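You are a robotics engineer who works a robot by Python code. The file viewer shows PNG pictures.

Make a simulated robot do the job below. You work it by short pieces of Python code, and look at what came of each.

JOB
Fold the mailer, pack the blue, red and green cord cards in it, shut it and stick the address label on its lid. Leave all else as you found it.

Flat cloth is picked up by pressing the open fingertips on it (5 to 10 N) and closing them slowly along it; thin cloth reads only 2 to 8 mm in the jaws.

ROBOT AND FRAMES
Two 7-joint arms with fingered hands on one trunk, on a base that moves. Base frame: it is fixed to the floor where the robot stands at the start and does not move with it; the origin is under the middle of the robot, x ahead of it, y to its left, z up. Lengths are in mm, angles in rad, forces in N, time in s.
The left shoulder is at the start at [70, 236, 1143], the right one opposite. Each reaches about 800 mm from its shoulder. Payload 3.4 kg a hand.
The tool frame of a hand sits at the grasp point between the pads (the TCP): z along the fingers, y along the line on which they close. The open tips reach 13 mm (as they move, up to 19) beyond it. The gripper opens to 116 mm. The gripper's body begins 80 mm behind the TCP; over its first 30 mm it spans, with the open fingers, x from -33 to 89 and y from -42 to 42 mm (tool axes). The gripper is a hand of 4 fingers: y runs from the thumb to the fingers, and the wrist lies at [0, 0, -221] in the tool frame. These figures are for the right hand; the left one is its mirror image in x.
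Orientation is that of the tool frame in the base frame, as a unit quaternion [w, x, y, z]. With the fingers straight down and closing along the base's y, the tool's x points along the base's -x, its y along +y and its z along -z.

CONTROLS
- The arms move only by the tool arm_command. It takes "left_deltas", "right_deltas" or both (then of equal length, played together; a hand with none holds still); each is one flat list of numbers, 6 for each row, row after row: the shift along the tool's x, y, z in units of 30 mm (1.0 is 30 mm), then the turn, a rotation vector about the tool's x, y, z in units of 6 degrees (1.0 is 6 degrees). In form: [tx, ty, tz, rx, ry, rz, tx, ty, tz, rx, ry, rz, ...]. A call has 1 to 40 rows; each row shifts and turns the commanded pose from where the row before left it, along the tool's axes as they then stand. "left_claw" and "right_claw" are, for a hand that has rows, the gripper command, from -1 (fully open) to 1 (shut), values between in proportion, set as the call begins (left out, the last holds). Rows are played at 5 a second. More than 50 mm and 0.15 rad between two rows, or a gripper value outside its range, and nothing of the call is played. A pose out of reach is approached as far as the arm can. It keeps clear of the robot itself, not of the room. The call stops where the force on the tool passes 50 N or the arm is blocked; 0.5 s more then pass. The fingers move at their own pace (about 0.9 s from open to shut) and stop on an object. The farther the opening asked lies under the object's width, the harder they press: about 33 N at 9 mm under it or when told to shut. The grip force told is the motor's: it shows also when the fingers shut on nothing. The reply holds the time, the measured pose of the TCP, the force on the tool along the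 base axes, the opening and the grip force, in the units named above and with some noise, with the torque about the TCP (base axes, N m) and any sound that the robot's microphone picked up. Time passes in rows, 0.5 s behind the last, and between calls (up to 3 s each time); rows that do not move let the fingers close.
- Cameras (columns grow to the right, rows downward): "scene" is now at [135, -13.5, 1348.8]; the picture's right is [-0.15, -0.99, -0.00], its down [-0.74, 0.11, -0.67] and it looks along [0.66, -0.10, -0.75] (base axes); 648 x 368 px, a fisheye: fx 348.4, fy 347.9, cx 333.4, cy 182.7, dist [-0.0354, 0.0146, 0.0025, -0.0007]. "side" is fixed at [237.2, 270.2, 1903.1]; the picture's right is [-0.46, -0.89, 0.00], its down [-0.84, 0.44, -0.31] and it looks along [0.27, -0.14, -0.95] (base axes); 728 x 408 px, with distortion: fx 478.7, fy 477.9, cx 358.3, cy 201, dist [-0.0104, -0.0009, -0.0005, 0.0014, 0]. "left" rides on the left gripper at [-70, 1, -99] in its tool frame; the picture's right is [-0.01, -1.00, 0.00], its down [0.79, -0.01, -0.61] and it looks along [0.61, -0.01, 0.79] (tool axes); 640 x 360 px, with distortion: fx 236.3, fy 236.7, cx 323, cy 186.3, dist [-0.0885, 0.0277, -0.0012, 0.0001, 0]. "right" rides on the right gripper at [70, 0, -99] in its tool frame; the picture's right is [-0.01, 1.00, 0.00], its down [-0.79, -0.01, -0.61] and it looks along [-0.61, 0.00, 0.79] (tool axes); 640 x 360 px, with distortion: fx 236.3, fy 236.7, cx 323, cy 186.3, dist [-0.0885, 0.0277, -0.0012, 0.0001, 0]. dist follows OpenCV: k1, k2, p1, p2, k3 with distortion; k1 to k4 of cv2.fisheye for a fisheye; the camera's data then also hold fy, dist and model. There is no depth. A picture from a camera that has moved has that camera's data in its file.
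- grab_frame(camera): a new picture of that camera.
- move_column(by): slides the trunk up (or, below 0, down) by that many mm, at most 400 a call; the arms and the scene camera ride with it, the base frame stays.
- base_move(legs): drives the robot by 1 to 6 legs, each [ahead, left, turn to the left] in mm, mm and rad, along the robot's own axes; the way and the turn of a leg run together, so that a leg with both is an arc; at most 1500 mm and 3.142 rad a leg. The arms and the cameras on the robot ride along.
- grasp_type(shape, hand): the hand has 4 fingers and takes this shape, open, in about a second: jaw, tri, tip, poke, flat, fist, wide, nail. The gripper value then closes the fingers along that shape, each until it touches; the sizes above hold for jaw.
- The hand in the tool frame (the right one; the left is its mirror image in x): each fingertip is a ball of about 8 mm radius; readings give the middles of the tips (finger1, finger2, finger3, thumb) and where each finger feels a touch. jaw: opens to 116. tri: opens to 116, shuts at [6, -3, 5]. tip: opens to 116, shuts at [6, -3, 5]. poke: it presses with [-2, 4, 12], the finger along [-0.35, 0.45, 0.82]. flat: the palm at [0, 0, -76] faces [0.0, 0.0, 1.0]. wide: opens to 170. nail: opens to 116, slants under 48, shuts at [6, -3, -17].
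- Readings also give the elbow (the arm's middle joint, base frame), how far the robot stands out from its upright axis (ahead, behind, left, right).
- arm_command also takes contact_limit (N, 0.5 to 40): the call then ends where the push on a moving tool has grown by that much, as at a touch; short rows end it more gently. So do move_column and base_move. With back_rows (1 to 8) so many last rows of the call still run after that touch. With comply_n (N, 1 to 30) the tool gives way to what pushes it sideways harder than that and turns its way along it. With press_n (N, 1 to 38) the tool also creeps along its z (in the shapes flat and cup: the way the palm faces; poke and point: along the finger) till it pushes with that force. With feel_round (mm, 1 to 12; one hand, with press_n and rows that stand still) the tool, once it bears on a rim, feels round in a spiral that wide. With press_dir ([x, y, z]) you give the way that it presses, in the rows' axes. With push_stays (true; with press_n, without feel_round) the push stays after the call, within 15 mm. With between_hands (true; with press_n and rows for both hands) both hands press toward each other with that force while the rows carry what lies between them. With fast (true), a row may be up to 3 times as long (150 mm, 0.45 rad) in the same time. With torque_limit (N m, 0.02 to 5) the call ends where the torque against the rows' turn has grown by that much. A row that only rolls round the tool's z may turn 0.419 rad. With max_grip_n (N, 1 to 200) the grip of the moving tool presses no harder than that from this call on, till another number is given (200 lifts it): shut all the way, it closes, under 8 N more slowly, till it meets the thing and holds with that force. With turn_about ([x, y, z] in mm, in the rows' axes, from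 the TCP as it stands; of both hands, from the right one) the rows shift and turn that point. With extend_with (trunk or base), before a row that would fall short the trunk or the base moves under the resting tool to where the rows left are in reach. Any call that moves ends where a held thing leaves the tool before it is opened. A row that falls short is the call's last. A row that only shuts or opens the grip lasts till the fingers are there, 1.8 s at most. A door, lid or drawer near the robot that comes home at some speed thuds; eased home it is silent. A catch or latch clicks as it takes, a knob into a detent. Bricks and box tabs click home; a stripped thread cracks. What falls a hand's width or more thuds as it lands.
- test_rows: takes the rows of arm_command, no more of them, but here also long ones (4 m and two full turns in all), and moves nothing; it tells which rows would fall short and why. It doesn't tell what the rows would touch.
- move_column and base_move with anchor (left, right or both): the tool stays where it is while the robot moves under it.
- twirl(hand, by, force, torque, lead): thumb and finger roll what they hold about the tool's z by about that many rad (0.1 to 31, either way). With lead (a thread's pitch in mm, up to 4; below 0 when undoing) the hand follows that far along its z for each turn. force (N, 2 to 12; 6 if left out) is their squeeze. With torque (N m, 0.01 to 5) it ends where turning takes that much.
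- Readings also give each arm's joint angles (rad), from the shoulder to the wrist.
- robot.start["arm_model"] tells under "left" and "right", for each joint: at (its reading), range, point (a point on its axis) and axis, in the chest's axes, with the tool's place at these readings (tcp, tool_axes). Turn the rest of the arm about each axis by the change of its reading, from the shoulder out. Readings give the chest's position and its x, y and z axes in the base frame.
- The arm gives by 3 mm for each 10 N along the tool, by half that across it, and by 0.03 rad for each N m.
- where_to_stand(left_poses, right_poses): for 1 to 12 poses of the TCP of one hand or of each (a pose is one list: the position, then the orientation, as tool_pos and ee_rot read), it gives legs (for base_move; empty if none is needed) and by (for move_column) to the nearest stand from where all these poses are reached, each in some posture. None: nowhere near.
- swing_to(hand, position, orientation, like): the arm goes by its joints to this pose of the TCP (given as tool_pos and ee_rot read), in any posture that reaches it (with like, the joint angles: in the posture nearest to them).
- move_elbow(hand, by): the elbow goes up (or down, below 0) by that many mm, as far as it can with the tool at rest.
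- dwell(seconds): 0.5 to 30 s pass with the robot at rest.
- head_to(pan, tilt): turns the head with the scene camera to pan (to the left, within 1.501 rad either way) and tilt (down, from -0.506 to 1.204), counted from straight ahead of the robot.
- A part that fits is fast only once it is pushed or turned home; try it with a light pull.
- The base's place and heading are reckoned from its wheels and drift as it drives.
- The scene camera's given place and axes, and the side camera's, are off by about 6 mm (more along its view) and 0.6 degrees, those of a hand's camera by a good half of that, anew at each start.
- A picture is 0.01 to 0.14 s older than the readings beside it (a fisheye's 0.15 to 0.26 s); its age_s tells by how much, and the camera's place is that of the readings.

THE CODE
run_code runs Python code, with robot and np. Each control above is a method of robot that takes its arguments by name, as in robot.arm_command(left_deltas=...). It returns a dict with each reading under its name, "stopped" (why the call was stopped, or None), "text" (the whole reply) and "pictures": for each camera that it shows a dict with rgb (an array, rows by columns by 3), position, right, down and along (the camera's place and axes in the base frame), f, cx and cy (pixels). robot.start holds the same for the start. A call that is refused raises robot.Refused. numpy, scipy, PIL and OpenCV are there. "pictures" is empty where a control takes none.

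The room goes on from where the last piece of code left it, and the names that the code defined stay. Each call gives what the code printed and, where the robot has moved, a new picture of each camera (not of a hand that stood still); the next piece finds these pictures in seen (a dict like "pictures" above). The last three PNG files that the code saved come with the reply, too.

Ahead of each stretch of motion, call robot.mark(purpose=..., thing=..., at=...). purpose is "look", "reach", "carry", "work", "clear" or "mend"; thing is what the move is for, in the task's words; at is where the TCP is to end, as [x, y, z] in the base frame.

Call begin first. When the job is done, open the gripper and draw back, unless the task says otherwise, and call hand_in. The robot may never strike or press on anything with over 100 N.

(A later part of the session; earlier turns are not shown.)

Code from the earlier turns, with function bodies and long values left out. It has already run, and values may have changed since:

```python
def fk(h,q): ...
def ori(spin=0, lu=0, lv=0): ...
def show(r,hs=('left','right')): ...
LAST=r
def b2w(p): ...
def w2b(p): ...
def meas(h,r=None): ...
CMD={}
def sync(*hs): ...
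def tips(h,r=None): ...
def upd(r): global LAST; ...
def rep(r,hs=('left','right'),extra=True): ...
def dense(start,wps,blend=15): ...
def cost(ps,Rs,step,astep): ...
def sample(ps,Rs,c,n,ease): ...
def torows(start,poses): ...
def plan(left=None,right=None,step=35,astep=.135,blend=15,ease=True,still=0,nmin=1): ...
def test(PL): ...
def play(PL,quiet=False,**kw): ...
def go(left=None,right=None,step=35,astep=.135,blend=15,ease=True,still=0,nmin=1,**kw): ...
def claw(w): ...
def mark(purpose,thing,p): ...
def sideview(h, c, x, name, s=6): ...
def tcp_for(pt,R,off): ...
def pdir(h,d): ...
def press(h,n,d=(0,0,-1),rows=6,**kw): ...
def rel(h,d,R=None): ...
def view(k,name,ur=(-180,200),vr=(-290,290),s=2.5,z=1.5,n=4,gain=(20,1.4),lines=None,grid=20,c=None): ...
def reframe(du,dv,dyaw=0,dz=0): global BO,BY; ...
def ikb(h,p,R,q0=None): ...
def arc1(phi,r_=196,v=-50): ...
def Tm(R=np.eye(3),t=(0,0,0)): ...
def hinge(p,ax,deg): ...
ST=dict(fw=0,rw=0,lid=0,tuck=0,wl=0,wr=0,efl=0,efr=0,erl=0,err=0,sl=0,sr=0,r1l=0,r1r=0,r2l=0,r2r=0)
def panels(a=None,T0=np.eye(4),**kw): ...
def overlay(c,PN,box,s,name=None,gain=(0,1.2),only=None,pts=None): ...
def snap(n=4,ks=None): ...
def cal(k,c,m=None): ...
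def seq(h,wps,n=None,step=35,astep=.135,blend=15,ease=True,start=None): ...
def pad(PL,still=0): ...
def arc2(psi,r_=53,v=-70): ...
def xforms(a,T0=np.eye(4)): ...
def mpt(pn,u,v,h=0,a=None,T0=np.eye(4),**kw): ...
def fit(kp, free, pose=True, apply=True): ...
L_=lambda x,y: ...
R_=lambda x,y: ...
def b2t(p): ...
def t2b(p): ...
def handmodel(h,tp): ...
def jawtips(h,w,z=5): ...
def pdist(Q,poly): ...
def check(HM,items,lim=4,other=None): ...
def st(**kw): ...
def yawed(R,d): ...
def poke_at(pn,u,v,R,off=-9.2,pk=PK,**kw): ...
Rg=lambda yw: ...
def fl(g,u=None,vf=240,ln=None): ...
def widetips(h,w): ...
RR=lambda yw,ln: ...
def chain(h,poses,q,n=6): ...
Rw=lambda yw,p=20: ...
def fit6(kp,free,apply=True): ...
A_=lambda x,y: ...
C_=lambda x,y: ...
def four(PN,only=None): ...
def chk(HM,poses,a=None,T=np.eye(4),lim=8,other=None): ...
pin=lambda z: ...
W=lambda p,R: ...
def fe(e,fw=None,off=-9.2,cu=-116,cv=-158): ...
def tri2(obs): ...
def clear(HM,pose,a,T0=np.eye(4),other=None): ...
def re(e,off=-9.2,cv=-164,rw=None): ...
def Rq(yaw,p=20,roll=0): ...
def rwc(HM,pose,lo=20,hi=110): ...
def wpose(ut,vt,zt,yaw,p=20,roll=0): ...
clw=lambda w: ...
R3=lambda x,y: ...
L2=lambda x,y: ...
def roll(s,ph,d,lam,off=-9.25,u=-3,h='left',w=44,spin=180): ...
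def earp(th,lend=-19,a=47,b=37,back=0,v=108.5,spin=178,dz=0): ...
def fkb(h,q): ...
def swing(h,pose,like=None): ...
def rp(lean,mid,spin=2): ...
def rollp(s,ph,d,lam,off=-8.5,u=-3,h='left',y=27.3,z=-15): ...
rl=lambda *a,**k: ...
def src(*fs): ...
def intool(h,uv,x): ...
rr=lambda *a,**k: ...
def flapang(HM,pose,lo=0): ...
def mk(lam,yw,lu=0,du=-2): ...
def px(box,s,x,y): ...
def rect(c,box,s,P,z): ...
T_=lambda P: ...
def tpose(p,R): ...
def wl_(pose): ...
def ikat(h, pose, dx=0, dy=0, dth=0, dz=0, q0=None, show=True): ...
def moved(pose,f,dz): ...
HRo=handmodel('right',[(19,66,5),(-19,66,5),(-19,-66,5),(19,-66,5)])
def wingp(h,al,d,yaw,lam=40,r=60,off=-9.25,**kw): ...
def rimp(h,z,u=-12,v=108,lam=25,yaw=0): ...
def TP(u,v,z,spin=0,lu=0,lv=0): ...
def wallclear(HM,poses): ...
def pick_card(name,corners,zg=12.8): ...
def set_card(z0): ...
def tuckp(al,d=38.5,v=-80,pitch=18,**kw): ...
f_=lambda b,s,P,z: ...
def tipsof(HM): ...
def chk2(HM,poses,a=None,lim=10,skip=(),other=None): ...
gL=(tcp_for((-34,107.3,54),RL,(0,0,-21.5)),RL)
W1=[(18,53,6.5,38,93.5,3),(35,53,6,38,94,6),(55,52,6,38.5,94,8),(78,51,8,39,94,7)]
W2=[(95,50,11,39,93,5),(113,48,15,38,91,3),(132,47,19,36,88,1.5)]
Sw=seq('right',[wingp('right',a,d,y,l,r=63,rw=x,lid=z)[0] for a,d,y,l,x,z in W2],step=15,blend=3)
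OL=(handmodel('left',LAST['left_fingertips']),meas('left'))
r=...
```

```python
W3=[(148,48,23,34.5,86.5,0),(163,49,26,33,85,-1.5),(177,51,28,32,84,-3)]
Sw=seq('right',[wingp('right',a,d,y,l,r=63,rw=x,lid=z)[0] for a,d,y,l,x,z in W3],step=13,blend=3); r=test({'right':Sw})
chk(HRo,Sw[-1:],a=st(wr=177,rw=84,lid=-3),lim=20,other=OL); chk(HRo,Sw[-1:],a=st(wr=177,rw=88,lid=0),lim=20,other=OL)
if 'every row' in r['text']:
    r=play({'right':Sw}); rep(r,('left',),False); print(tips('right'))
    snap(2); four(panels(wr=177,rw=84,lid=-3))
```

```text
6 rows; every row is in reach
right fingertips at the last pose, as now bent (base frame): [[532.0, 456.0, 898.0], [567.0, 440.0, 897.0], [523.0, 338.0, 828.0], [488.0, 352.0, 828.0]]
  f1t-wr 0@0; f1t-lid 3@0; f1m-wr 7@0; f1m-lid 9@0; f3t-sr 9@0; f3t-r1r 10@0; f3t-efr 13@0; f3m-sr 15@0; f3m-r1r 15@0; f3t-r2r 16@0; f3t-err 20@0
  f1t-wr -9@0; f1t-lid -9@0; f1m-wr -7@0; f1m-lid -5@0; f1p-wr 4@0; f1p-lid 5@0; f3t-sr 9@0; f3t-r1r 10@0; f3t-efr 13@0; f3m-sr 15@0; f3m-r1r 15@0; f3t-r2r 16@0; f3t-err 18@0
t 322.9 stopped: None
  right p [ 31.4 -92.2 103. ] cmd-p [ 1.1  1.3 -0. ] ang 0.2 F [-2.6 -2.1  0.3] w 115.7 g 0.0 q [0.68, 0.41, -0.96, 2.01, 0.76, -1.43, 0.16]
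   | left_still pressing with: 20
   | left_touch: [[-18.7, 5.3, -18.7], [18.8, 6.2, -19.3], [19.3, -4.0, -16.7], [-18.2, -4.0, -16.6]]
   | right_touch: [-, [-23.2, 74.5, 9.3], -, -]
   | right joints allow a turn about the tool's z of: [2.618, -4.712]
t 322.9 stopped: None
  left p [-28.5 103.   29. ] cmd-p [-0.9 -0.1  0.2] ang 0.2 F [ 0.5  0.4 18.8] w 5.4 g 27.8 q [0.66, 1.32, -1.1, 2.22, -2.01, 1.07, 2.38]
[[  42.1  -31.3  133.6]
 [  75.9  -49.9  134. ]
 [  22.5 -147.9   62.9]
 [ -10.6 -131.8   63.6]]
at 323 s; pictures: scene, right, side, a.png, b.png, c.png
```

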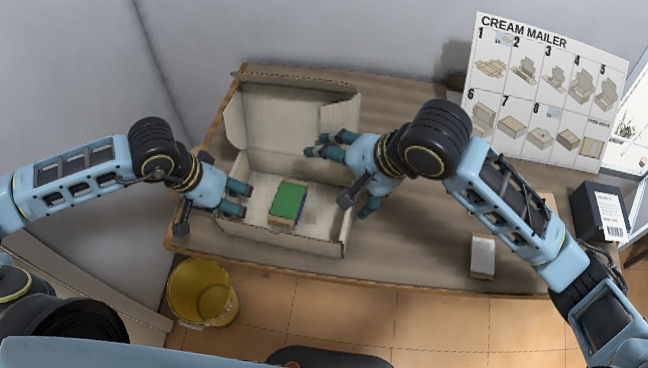

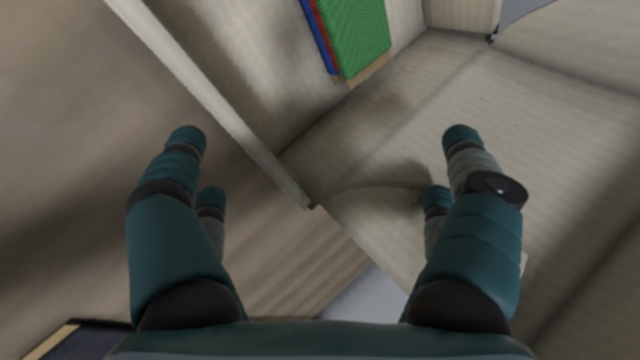

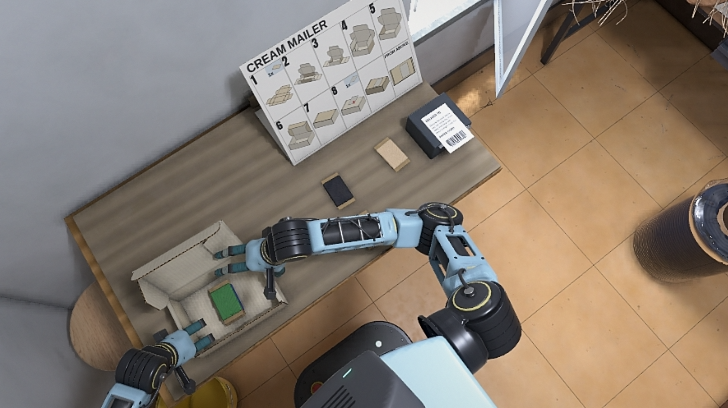

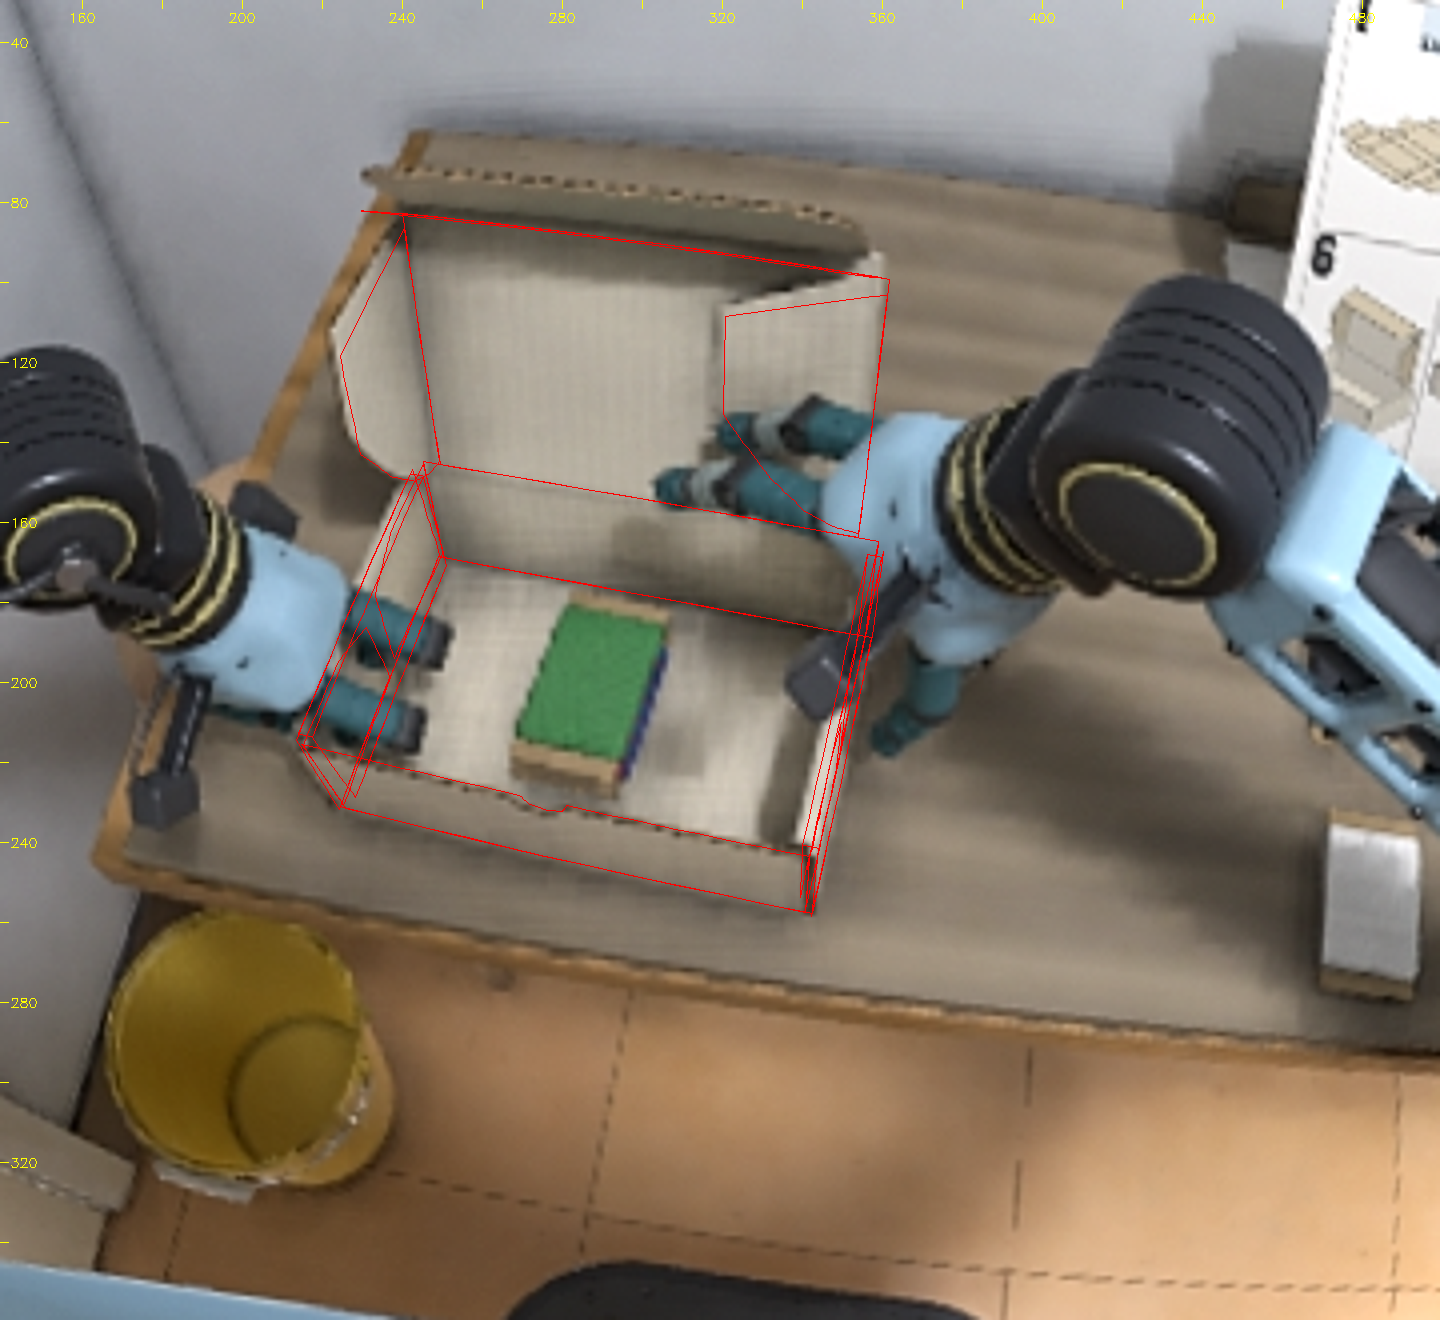

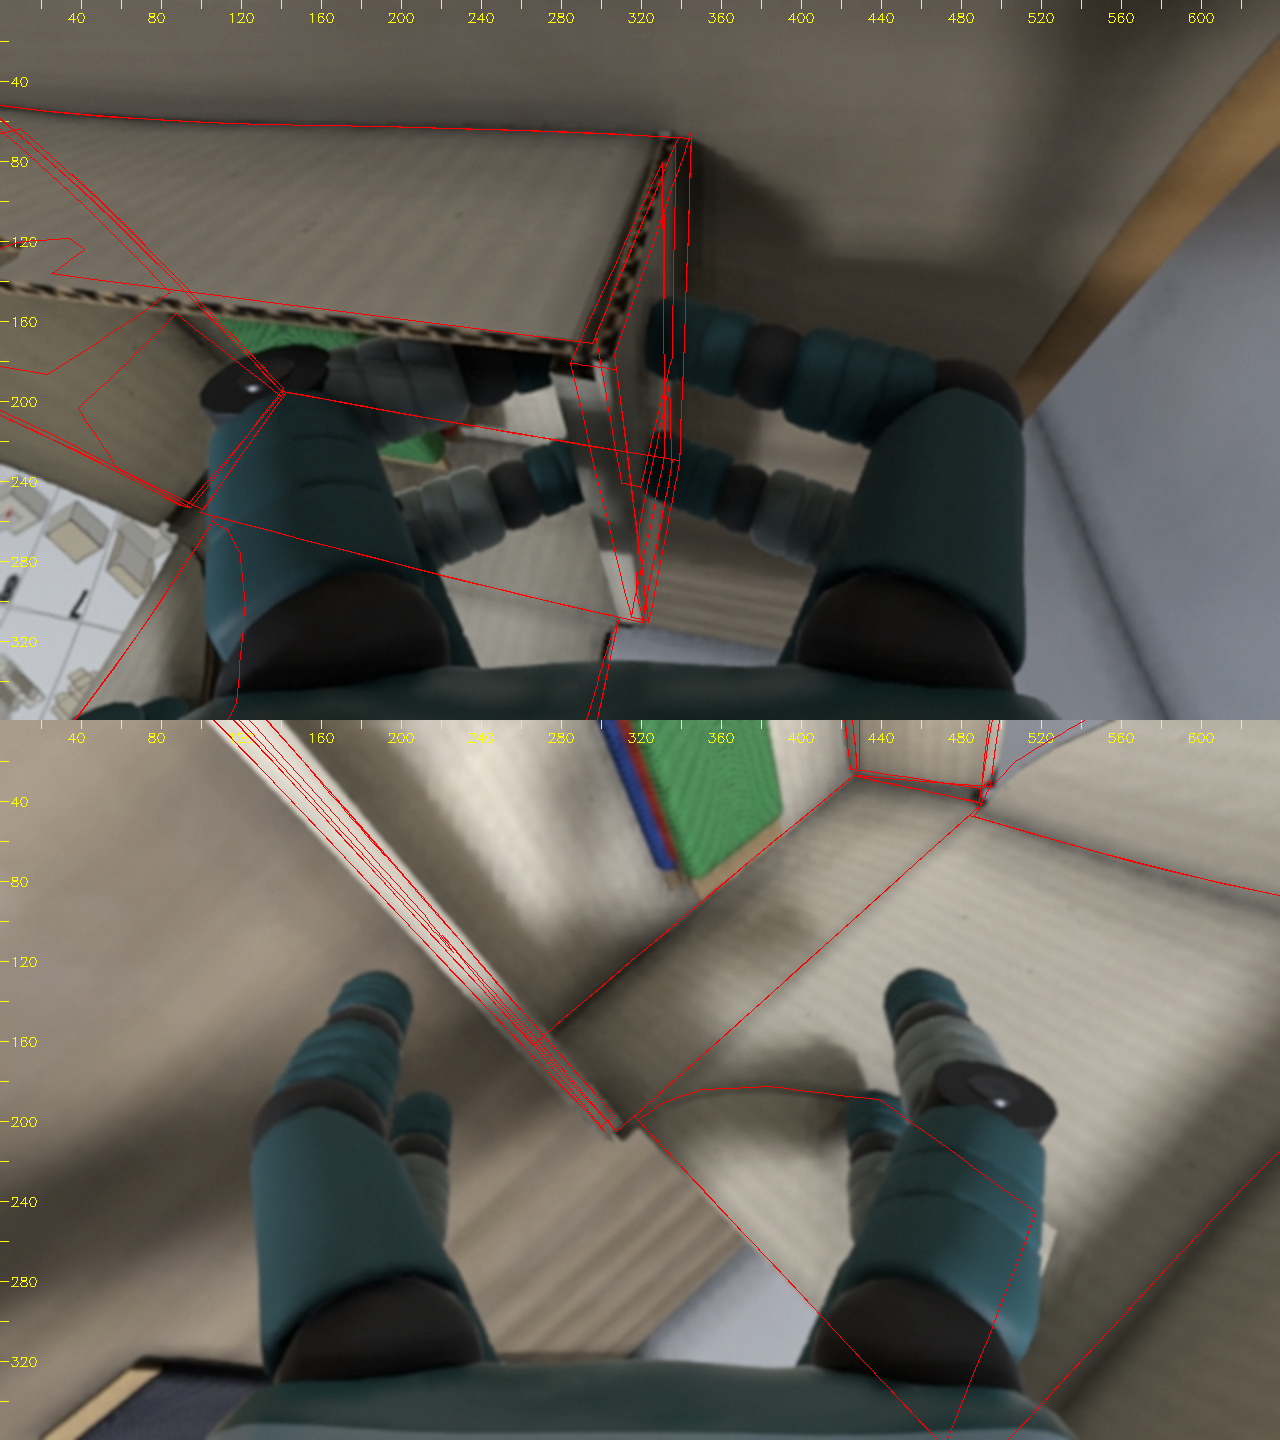

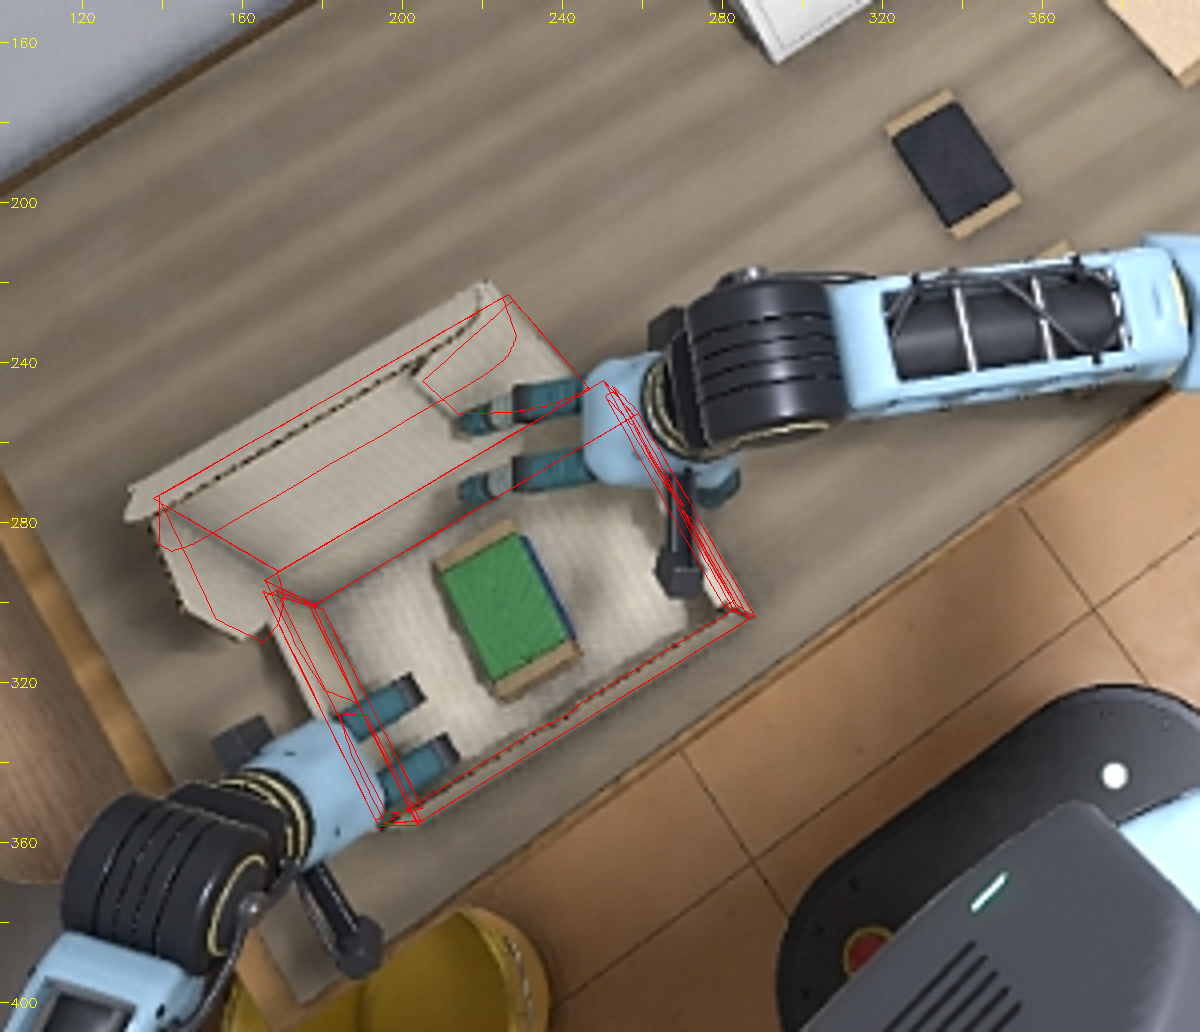

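```python
kp=[A_(300,748)+('fw',-140.5,107.5),A_(806,853)+('fw',-140.5,-107.5),A_(333,806)+('base',-71.5,110.5),A_(810,912)+('base',-71.5,-110.5),
A_(882,253)+('lid',279.5,-98.5),A_(720,305)+('wr',252,-160),A_(330,328)+('wl',252,160),A_(350,442)+('wl',201,160),
C_(724,606)+('fw',-140.5,-107.5),C_(750,617)+('base',-71.5,-110.5),C_(133,487)+('lid',279.5,98.5),C_(490,281)+('lid',279.5,-98.5),C_(414,378)+('wr',252,-160),
R_(1056,1228)+('wr',252,-160),R_(636,1124)+('rw',140.5,-98.5),R_(546,1034)+('base',71.5,-103),R_(852,772)+('base',71.5,103),L_(672,134)+('base',-71.5,110.5)]
ST.update(rw=84,lid=-5,wr=165)
x=fit6(kp,['fw','rw','lid','wl','wr'],apply=False)
```

```text
u v yaw pitch roll z [-4.1 -1.1  0.4  2.2 -0.8  5.1] {'fw': 85.8, 'rw': 85.6, 'lid': -7.4, 'wl': 83.9, 'wr': 172.4} res [1.7 0.8 0.4 1.  0.9 0.6 0.5 1.2 1.8 1.  1.4 0.5 0.2 1.4 1.6 0.8 0.3 1.1]
at 323 s; pictures: none, as the robot has not moved
```

```python
def lidp(phi,al,d,th,rw=85,v=15,w=52,spin=90):
    a=st(rw=rw,lid=180-phi-rw,tuck=al); F=mpt('tuck',279.5+d,v,-9.25,a); R=ori(spin,-th,0)
    y=(w/2+8)*np.sign((R.T@[-1,0,0])[1]); return (tcp_for(F,R,(0,y,5)),R),a,F
LP=[(93,56,53,10,86),(88,70,51,10,86),(78,84,49,11,85),(62,94,46,13,84),(47,100,43.5,17,83),(34,104,41.5,21,82.5),(22,104,40,26,82)]
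HR52=handmodel('right',jawtips('right',52,5))
ST.update(wr=88,wl=85)
for spin in (90,-90):
    print('spin',spin)
    poses=[(str(a),wingp('right',*a,r=63)[0]) for a in [(135,52,22,33),(95,55,16,33)]]+[('up',((-60,-110,220),yawed(ori(0,0,-20),16+(spin-16)*.45)))]+[(str(a),lidp(*a,spin=spin)[0]) for a in LP]
    chain('right',poses,np.array(LAST['right_joint angles']))
for a in LP:
    ps,A,F=lidp(*a); print(a,F,ps[0],'tuck tip',mpt('tuck',343,0,0,A)); chk2(HR52,[ps],a=A,lim=16)
```

```text
spin 90
(135, 52, 22, 33) [0.65, 0.53, -0.93, 2.11, 0.87, -1.39, 0.05] err 0.0 0.0 elbow [-149.4 -491.5  193.1] margin 0.4
(95, 55, 16, 33) [0.66, 0.71, -0.91, 2.17, 1.05, -1.32, -0.09] err 0.0 0.0 elbow [-159.1 -534.2  215.4] margin 0.34
up [1.39, 0.4, -1.24, 1.86, 1.76, -1.65, -0.89] err 0.0 0.0 elbow [ -54.7 -447.4  342.8] margin 0.36
(93, 56, 53, 10, 86) [1.86, -0.29, -1.64, 0.89, 1.72, -1.57, -1.9] err 0.1 0.0 elbow [ -82.7 -262.6  450.8] margin 0.11
(88, 70, 51, 10, 86) [1.85, -0.25, -1.66, 1.04, 1.72, -1.54, -1.8] err 0.1 0.0 elbow [ -77.4 -273.7  450.6] margin 0.16
(78, 84, 49, 11, 85) [1.83, -0.21, -1.67, 1.21, 1.68, -1.5, -1.67] err 0.0 0.0 elbow [ -71.8 -283.6  446. ] margin 0.19
(62, 94, 46, 13, 84) [1.78, -0.19, -1.69, 1.38, 1.58, -1.47, -1.52] err 0.0 0.0 elbow [ -66.9 -288.   432.2] margin 0.21
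(47, 100, 43.5, 17, 83) [1.7, -0.19, -1.71, 1.49, 1.42, -1.47, -1.38] err 0.0 0.0 elbow [ -64.  -286.4  410.8] margin 0.21
(34, 104, 41.5, 21, 82.5) [1.6, -0.21, -1.73, 1.55, 1.25, -1.5, -1.29] err 0.0 0.0 elbow [ -63.5 -282.9  382.9] margin 0.19
(22, 104, 40, 26, 82) [1.48, -0.23, -1.75, 1.58, 1.05, -1.56, -1.22] err 0.0 0.0 elbow [ -66.8 -278.7  352. ] margin 0.18
spin -90
(135, 52, 22, 33) [0.65, 0.53, -0.93, 2.11, 0.87, -1.39, 0.05] err 0.0 0.0 elbow [-149.4 -491.5  193.1] margin 0.4
(95, 55, 16, 33) [0.66, 0.71, -0.91, 2.17, 1.05, -1.32, -0.09] err 0.0 0.0 elbow [-159.1 -534.2  215.4] margin 0.34
up [1.35, 0.45, -1.22, 2.23, 1.32, -1.64, 0.74] err 0.0 0.0 elbow [ -60.1 -461.3  332.7] margin 0.28
(93, 56, 53, 10, 86) [1.82, -0.29, -1.57, 0.89, 1.63, -1.61, 1.24] err 0.1 0.0 elbow [ -80.2 -263.   442.3] margin 0.11
(88, 70, 51, 10, 86) [1.85, -0.24, -1.65, 1.04, 1.71, -1.54, 1.34] err 0.1 0.0 elbow [ -77.  -273.9  449.7] margin 0.16
(78, 84, 49, 11, 85) [1.83, -0.21, -1.67, 1.21, 1.68, -1.5, 1.47] err 0.0 0.0 elbow [ -71.8 -283.8  446. ] margin 0.2
(62, 94, 46, 13, 84) [1.78, -0.19, -1.69, 1.38, 1.58, -1.47, 1.63] err 0.0 0.0 elbow [ -66.9 -288.1  432.2] margin 0.21
(47, 100, 43.5, 17, 83) [1.7, -0.19, -1.71, 1.49, 1.42, -1.47, 1.76] err 0.0 0.0 elbow [ -64.  -286.5  410.8] margin 0.21
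(34, 104, 41.5, 21, 82.5) [1.59, -0.21, -1.73, 1.55, 1.24, -1.51, 1.85] err 0.0 0.0 elbow [ -63.5 -283.1  382.6] margin 0.19
(22, 104, 40, 26, 82) [1.48, -0.22, -1.75, 1.58, 1.05, -1.56, 1.92] err 0.0 0.0 elbow [ -66.7 -278.9  351.3] margin 0.18
(93, 56, 53, 10, 86) [ 46.8  15.  247.9] [ 79.4  15.  258.8] tuck tip [ 32.9   0.  246.9]
  f0t-tuck 0@0; f1t-tuck 0@0; f0m-tuck 7@0; f1m-tuck 7@0
(88, 70, 51, 10, 86) [ 25.8  15.  233.3] [ 58.4  15.  244.1] tuck tip [ 11.1   0.  228.4]
  f0t-tuck 0@0; f1t-tuck 0@0; f0m-tuck 10@0; f1m-tuck 10@0
(78, 84, 49, 11, 85) [ -1.1  15.  209.8] [ 31.3  15.  221.2] tuck tip [-14.5   0.  199.1]
  f0t-tuck 0@0; f1t-tuck 0@0; f0m-tuck 15@0; f1m-tuck 15@0; f2t-lid 15@0; f3t-lid 15@0; f2t-tuck 15@0; f3t-tuck 15@0
(62, 94, 46, 13, 84) [-30.5  15.  175.8] [  1.5  15.  188.3] tuck tip [-40.4   0.  158.7]
  f0t-tuck 0@0; f1t-tuck 0@0; f3t-lid 10@0; f2t-lid 10@0; f2t-tuck 13@0; f3t-tuck 13@0
(47, 100, 43.5, 17, 83) [-48.5  15.  142. ] [-17.4  15.  156.7] tuck tip [-53.1   0.  120.4]
  f0t-tuck 0@0; f1t-tuck 0@0; f3t-lid 7@0; f2t-lid 7@0; f0m-tuck 16@0; f1m-tuck 16@0
(34, 104, 41.5, 21, 82.5) [-57.6  15.  111.3] [-27.7  15.  128.2] tuck tip [-56.4   0.   87.5]
  f0t-tuck 0@0; f1t-tuck 0@0; f3t-lid 4@0; f2t-lid 4@0; f0m-tuck 14@0; f1m-tuck 14@0
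(22, 104, 40, 26, 82) [-62.5  15.   83.1] [-34.1  15.  102.5] tuck tip [-56.6   0.   58.5]
  f1t-tuck 0@0; f0t-tuck 0@0; f2t-lid 0@0; f3t-lid 0@0; f1t-fw 8@0; f0t-fw 9@0; f0m-tuck 13@0; f1m-tuck 13@0; f2m-lid 15@0; f3m-lid 15@0; f1m-fw 15@0; f0m-fw 15@0
at 323 s; pictures: none, as the robot has not moved
```

```python
W4=[(160,51,26,33,85,-2),(138,52,24,33,86,0),(113,54,23,32,87,0.5),(90,57,24,31,87,1)]
wp=[wingp('right',a,d,y,l,r=63,rw=x,lid=z)[0] for a,d,y,l,x,z in W4]
wp+=[(wp[-1][0]+[-6,-18,22],yawed(ori(0,0,-29),29))]
S=seq('right',wp,step=24,blend=6); r=test({'right':S}); print(S[-1][0])
chk2(HRo,S[-2:],a=st(wr=86,rw=87,lid=1),lim=25)
if 'every row' in r['text']:
    mark('clear',"mailer: let the lid's right wing go",S[-1][0])
    r=play({'right':S}); rep(r,('left',),False); print(tips('right'))
    snap(3); four(panels(wr=88,rw=87,lid=1))
```

```text
12 rows; every row is in reach
right fingertips at the last pose, as now bent (base frame): [[424.0, 349.0, 918.0], [456.0, 369.0, 919.0], [520.0, 273.0, 855.0], [488.0, 252.0, 856.0]]
[ -27.1 -172.1  127.1]
  
t 326.3 stopped: None
  right p [ -29.4 -172.5  126.6] cmd-p [2.3 0.5 0.5] ang 0.1 F [-0.  -0.3  0.4] w 115.2 g 0.1 q [0.79, 0.63, -0.89, 1.99, 1.46, -1.61, -0.88]
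   | left_still pressing with: 20
   | left_touch: [[-18.9, 6.4, -18.1], [19.1, 5.8, -18.4], [19.4, -4.5, -16.0], [-18.0, -3.5, -15.6]]
   | right joints allow a turn about the tool's z of: [4.014, -2.094]
t 326.3 stopped: None
  left p [-28.4 103.7  29. ] cmd-p [-1.1 -0.8  0.2] ang 0.3 F [-1.2  1.6 21.2] w 5.9 g 27.4 q [0.66, 1.31, -1.11, 2.22, -2.01, 1.07, 2.39]
[[ -75.4 -129.   154. ]
 [ -41.6 -111.5  155. ]
 [  13.6 -212.2   89.5]
 [ -18.  -231.2   90.3]]
at 326 s; pictures: scene, right, side, a.png, b.png, c.png
```

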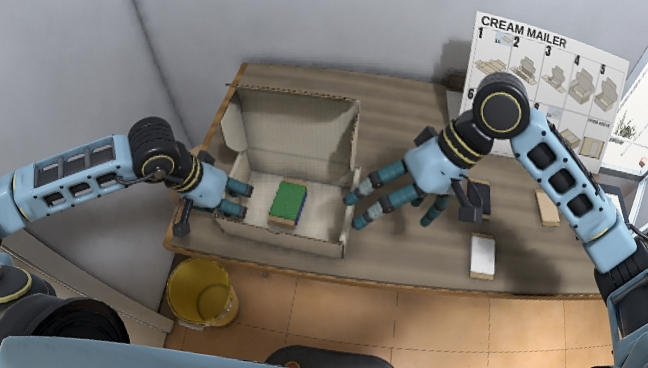

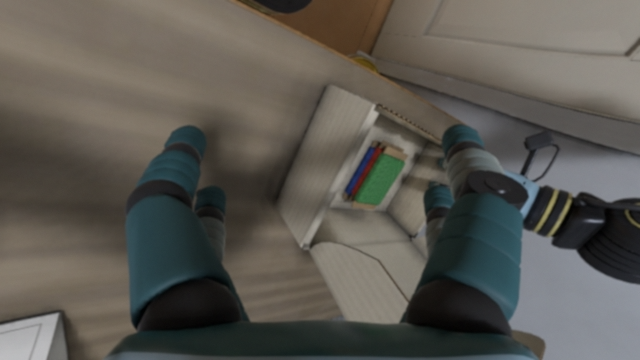

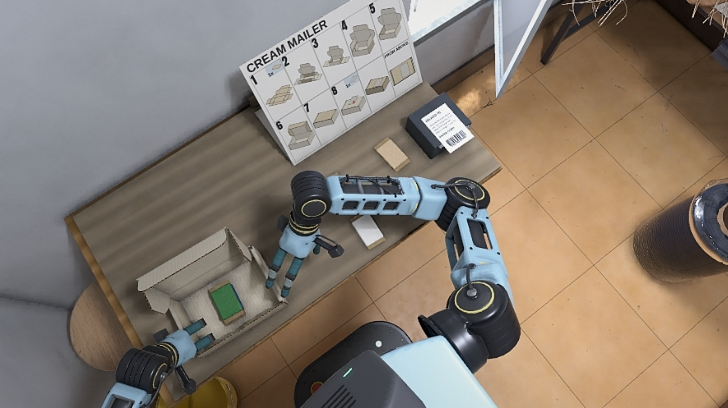

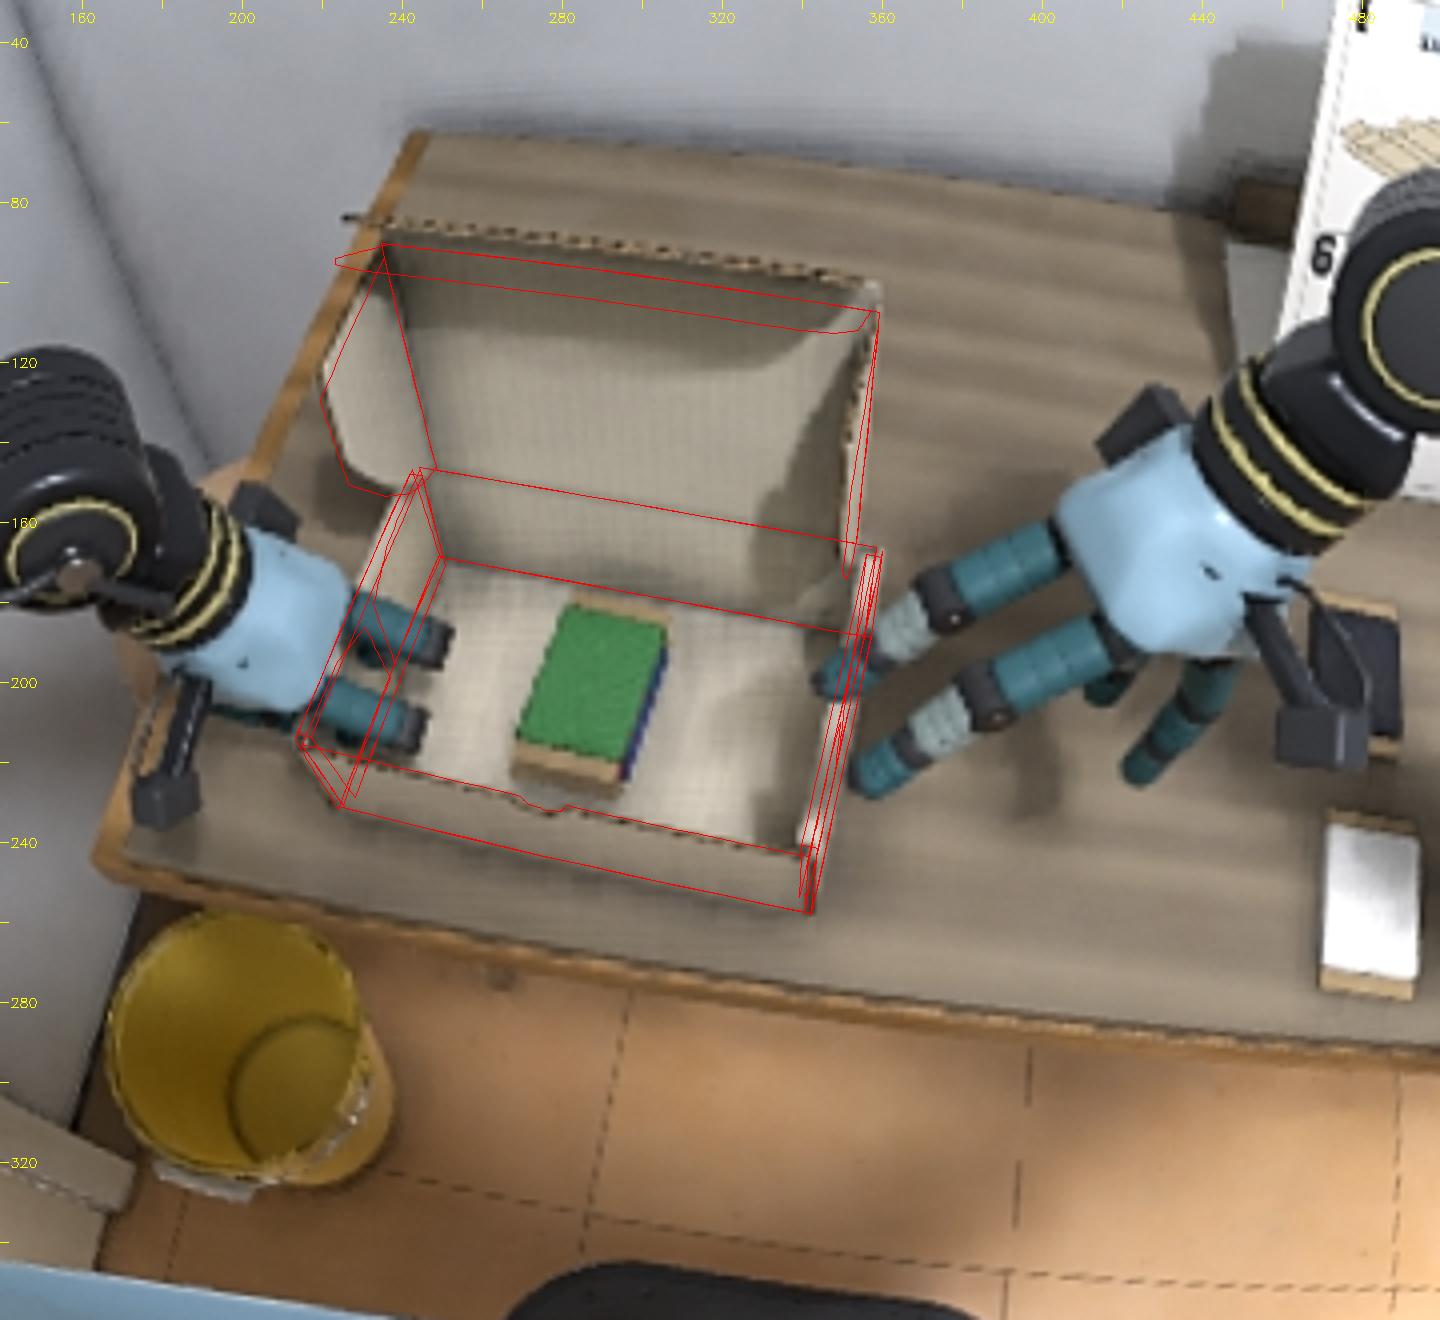

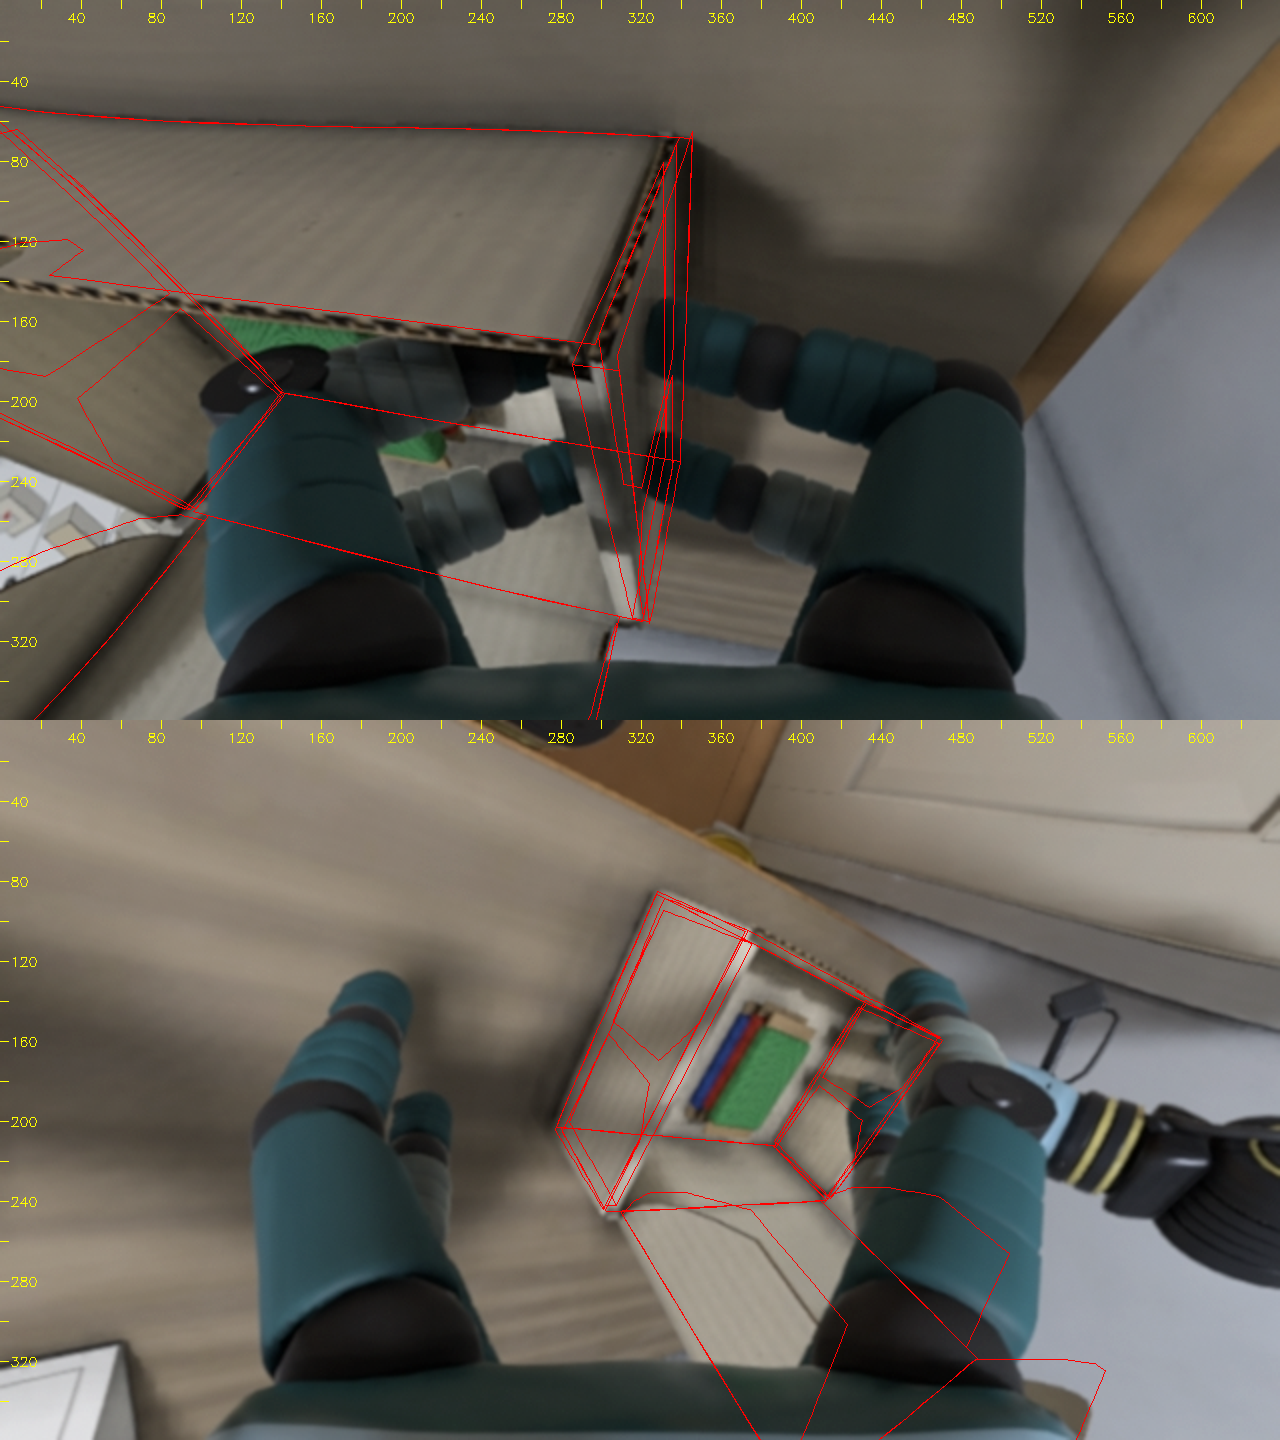

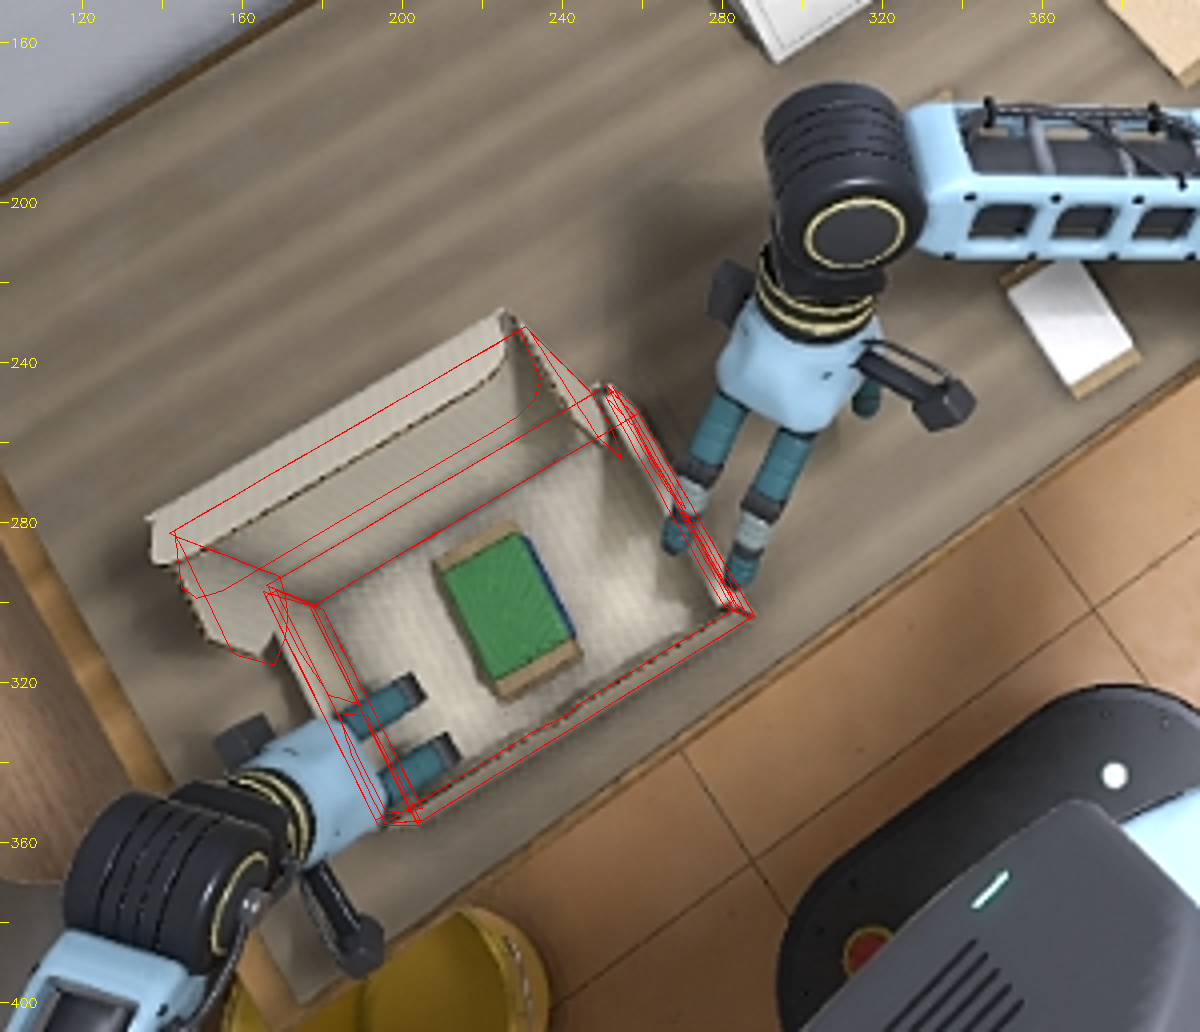

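```python
kp=[A_(300,748)+('fw',-140.5,107.5),A_(810,855)+('fw',-140.5,-107.5),A_(333,806)+('base',-71.5,110.5),A_(812,912)+('base',-71.5,-110.5),
A_(878,283)+('lid',279.5,-98.5),A_(320,372)+('wl',252,160),A_(345,478)+('wl',201,160),
C_(726,604)+('fw',-140.5,-107.5),C_(750,617)+('base',-71.5,-110.5),C_(148,518)+('lid',279.5,98.5),C_(506,311)+('lid',279.5,-98.5),C_(208,638)+('wl',201,160),
C_(178,560)+('tuck',343,77),C_(480,384)+('tuck',343,-77),
R_(758,1240)+('wr',201,-160),R_(622,1216)+('rw',140.5,-98.5),R_(660,890)+('base',-71.5,-110.5),R_(556,1132)+('base',71.5,-110.5),L_(672,134)+('base',-71.5,110.5),L_(612,626)+('rw',140.5,98.5)]
ST.update(rw=85,lid=-1,wr=90,tuck=54)
x=fit(kp,['fw','rw','lid','wl','wr','tuck'])
four(panels())
print(mpt('tuck',279.5,0),mpt('tuck',343,0),tips('left'))
```

```text
pose [0.1 1.5 0.8] {'fw': 87.9, 'rw': 84.7, 'lid': -1.4, 'wl': 83.2, 'wr': 93.7, 'tuck': 51.2} res [0.4 0.6 1.  0.6 0.3 0.3 2.8 1.  0.7 1.2 1.1 9.7 2.7 1.2 1.8 0.4 3.1 1.5 4.5 4.8]
[ 94.    0.  207.8] [ 49.4   0.  253. ] [[-50.   95.6  45.3]
 [-12.7  95.1  52.3]
 [-11.9 115.1  50.8]
 [-49.7 114.2  42.6]]
at 326 s; pictures: a.png, b.png, c.png
```

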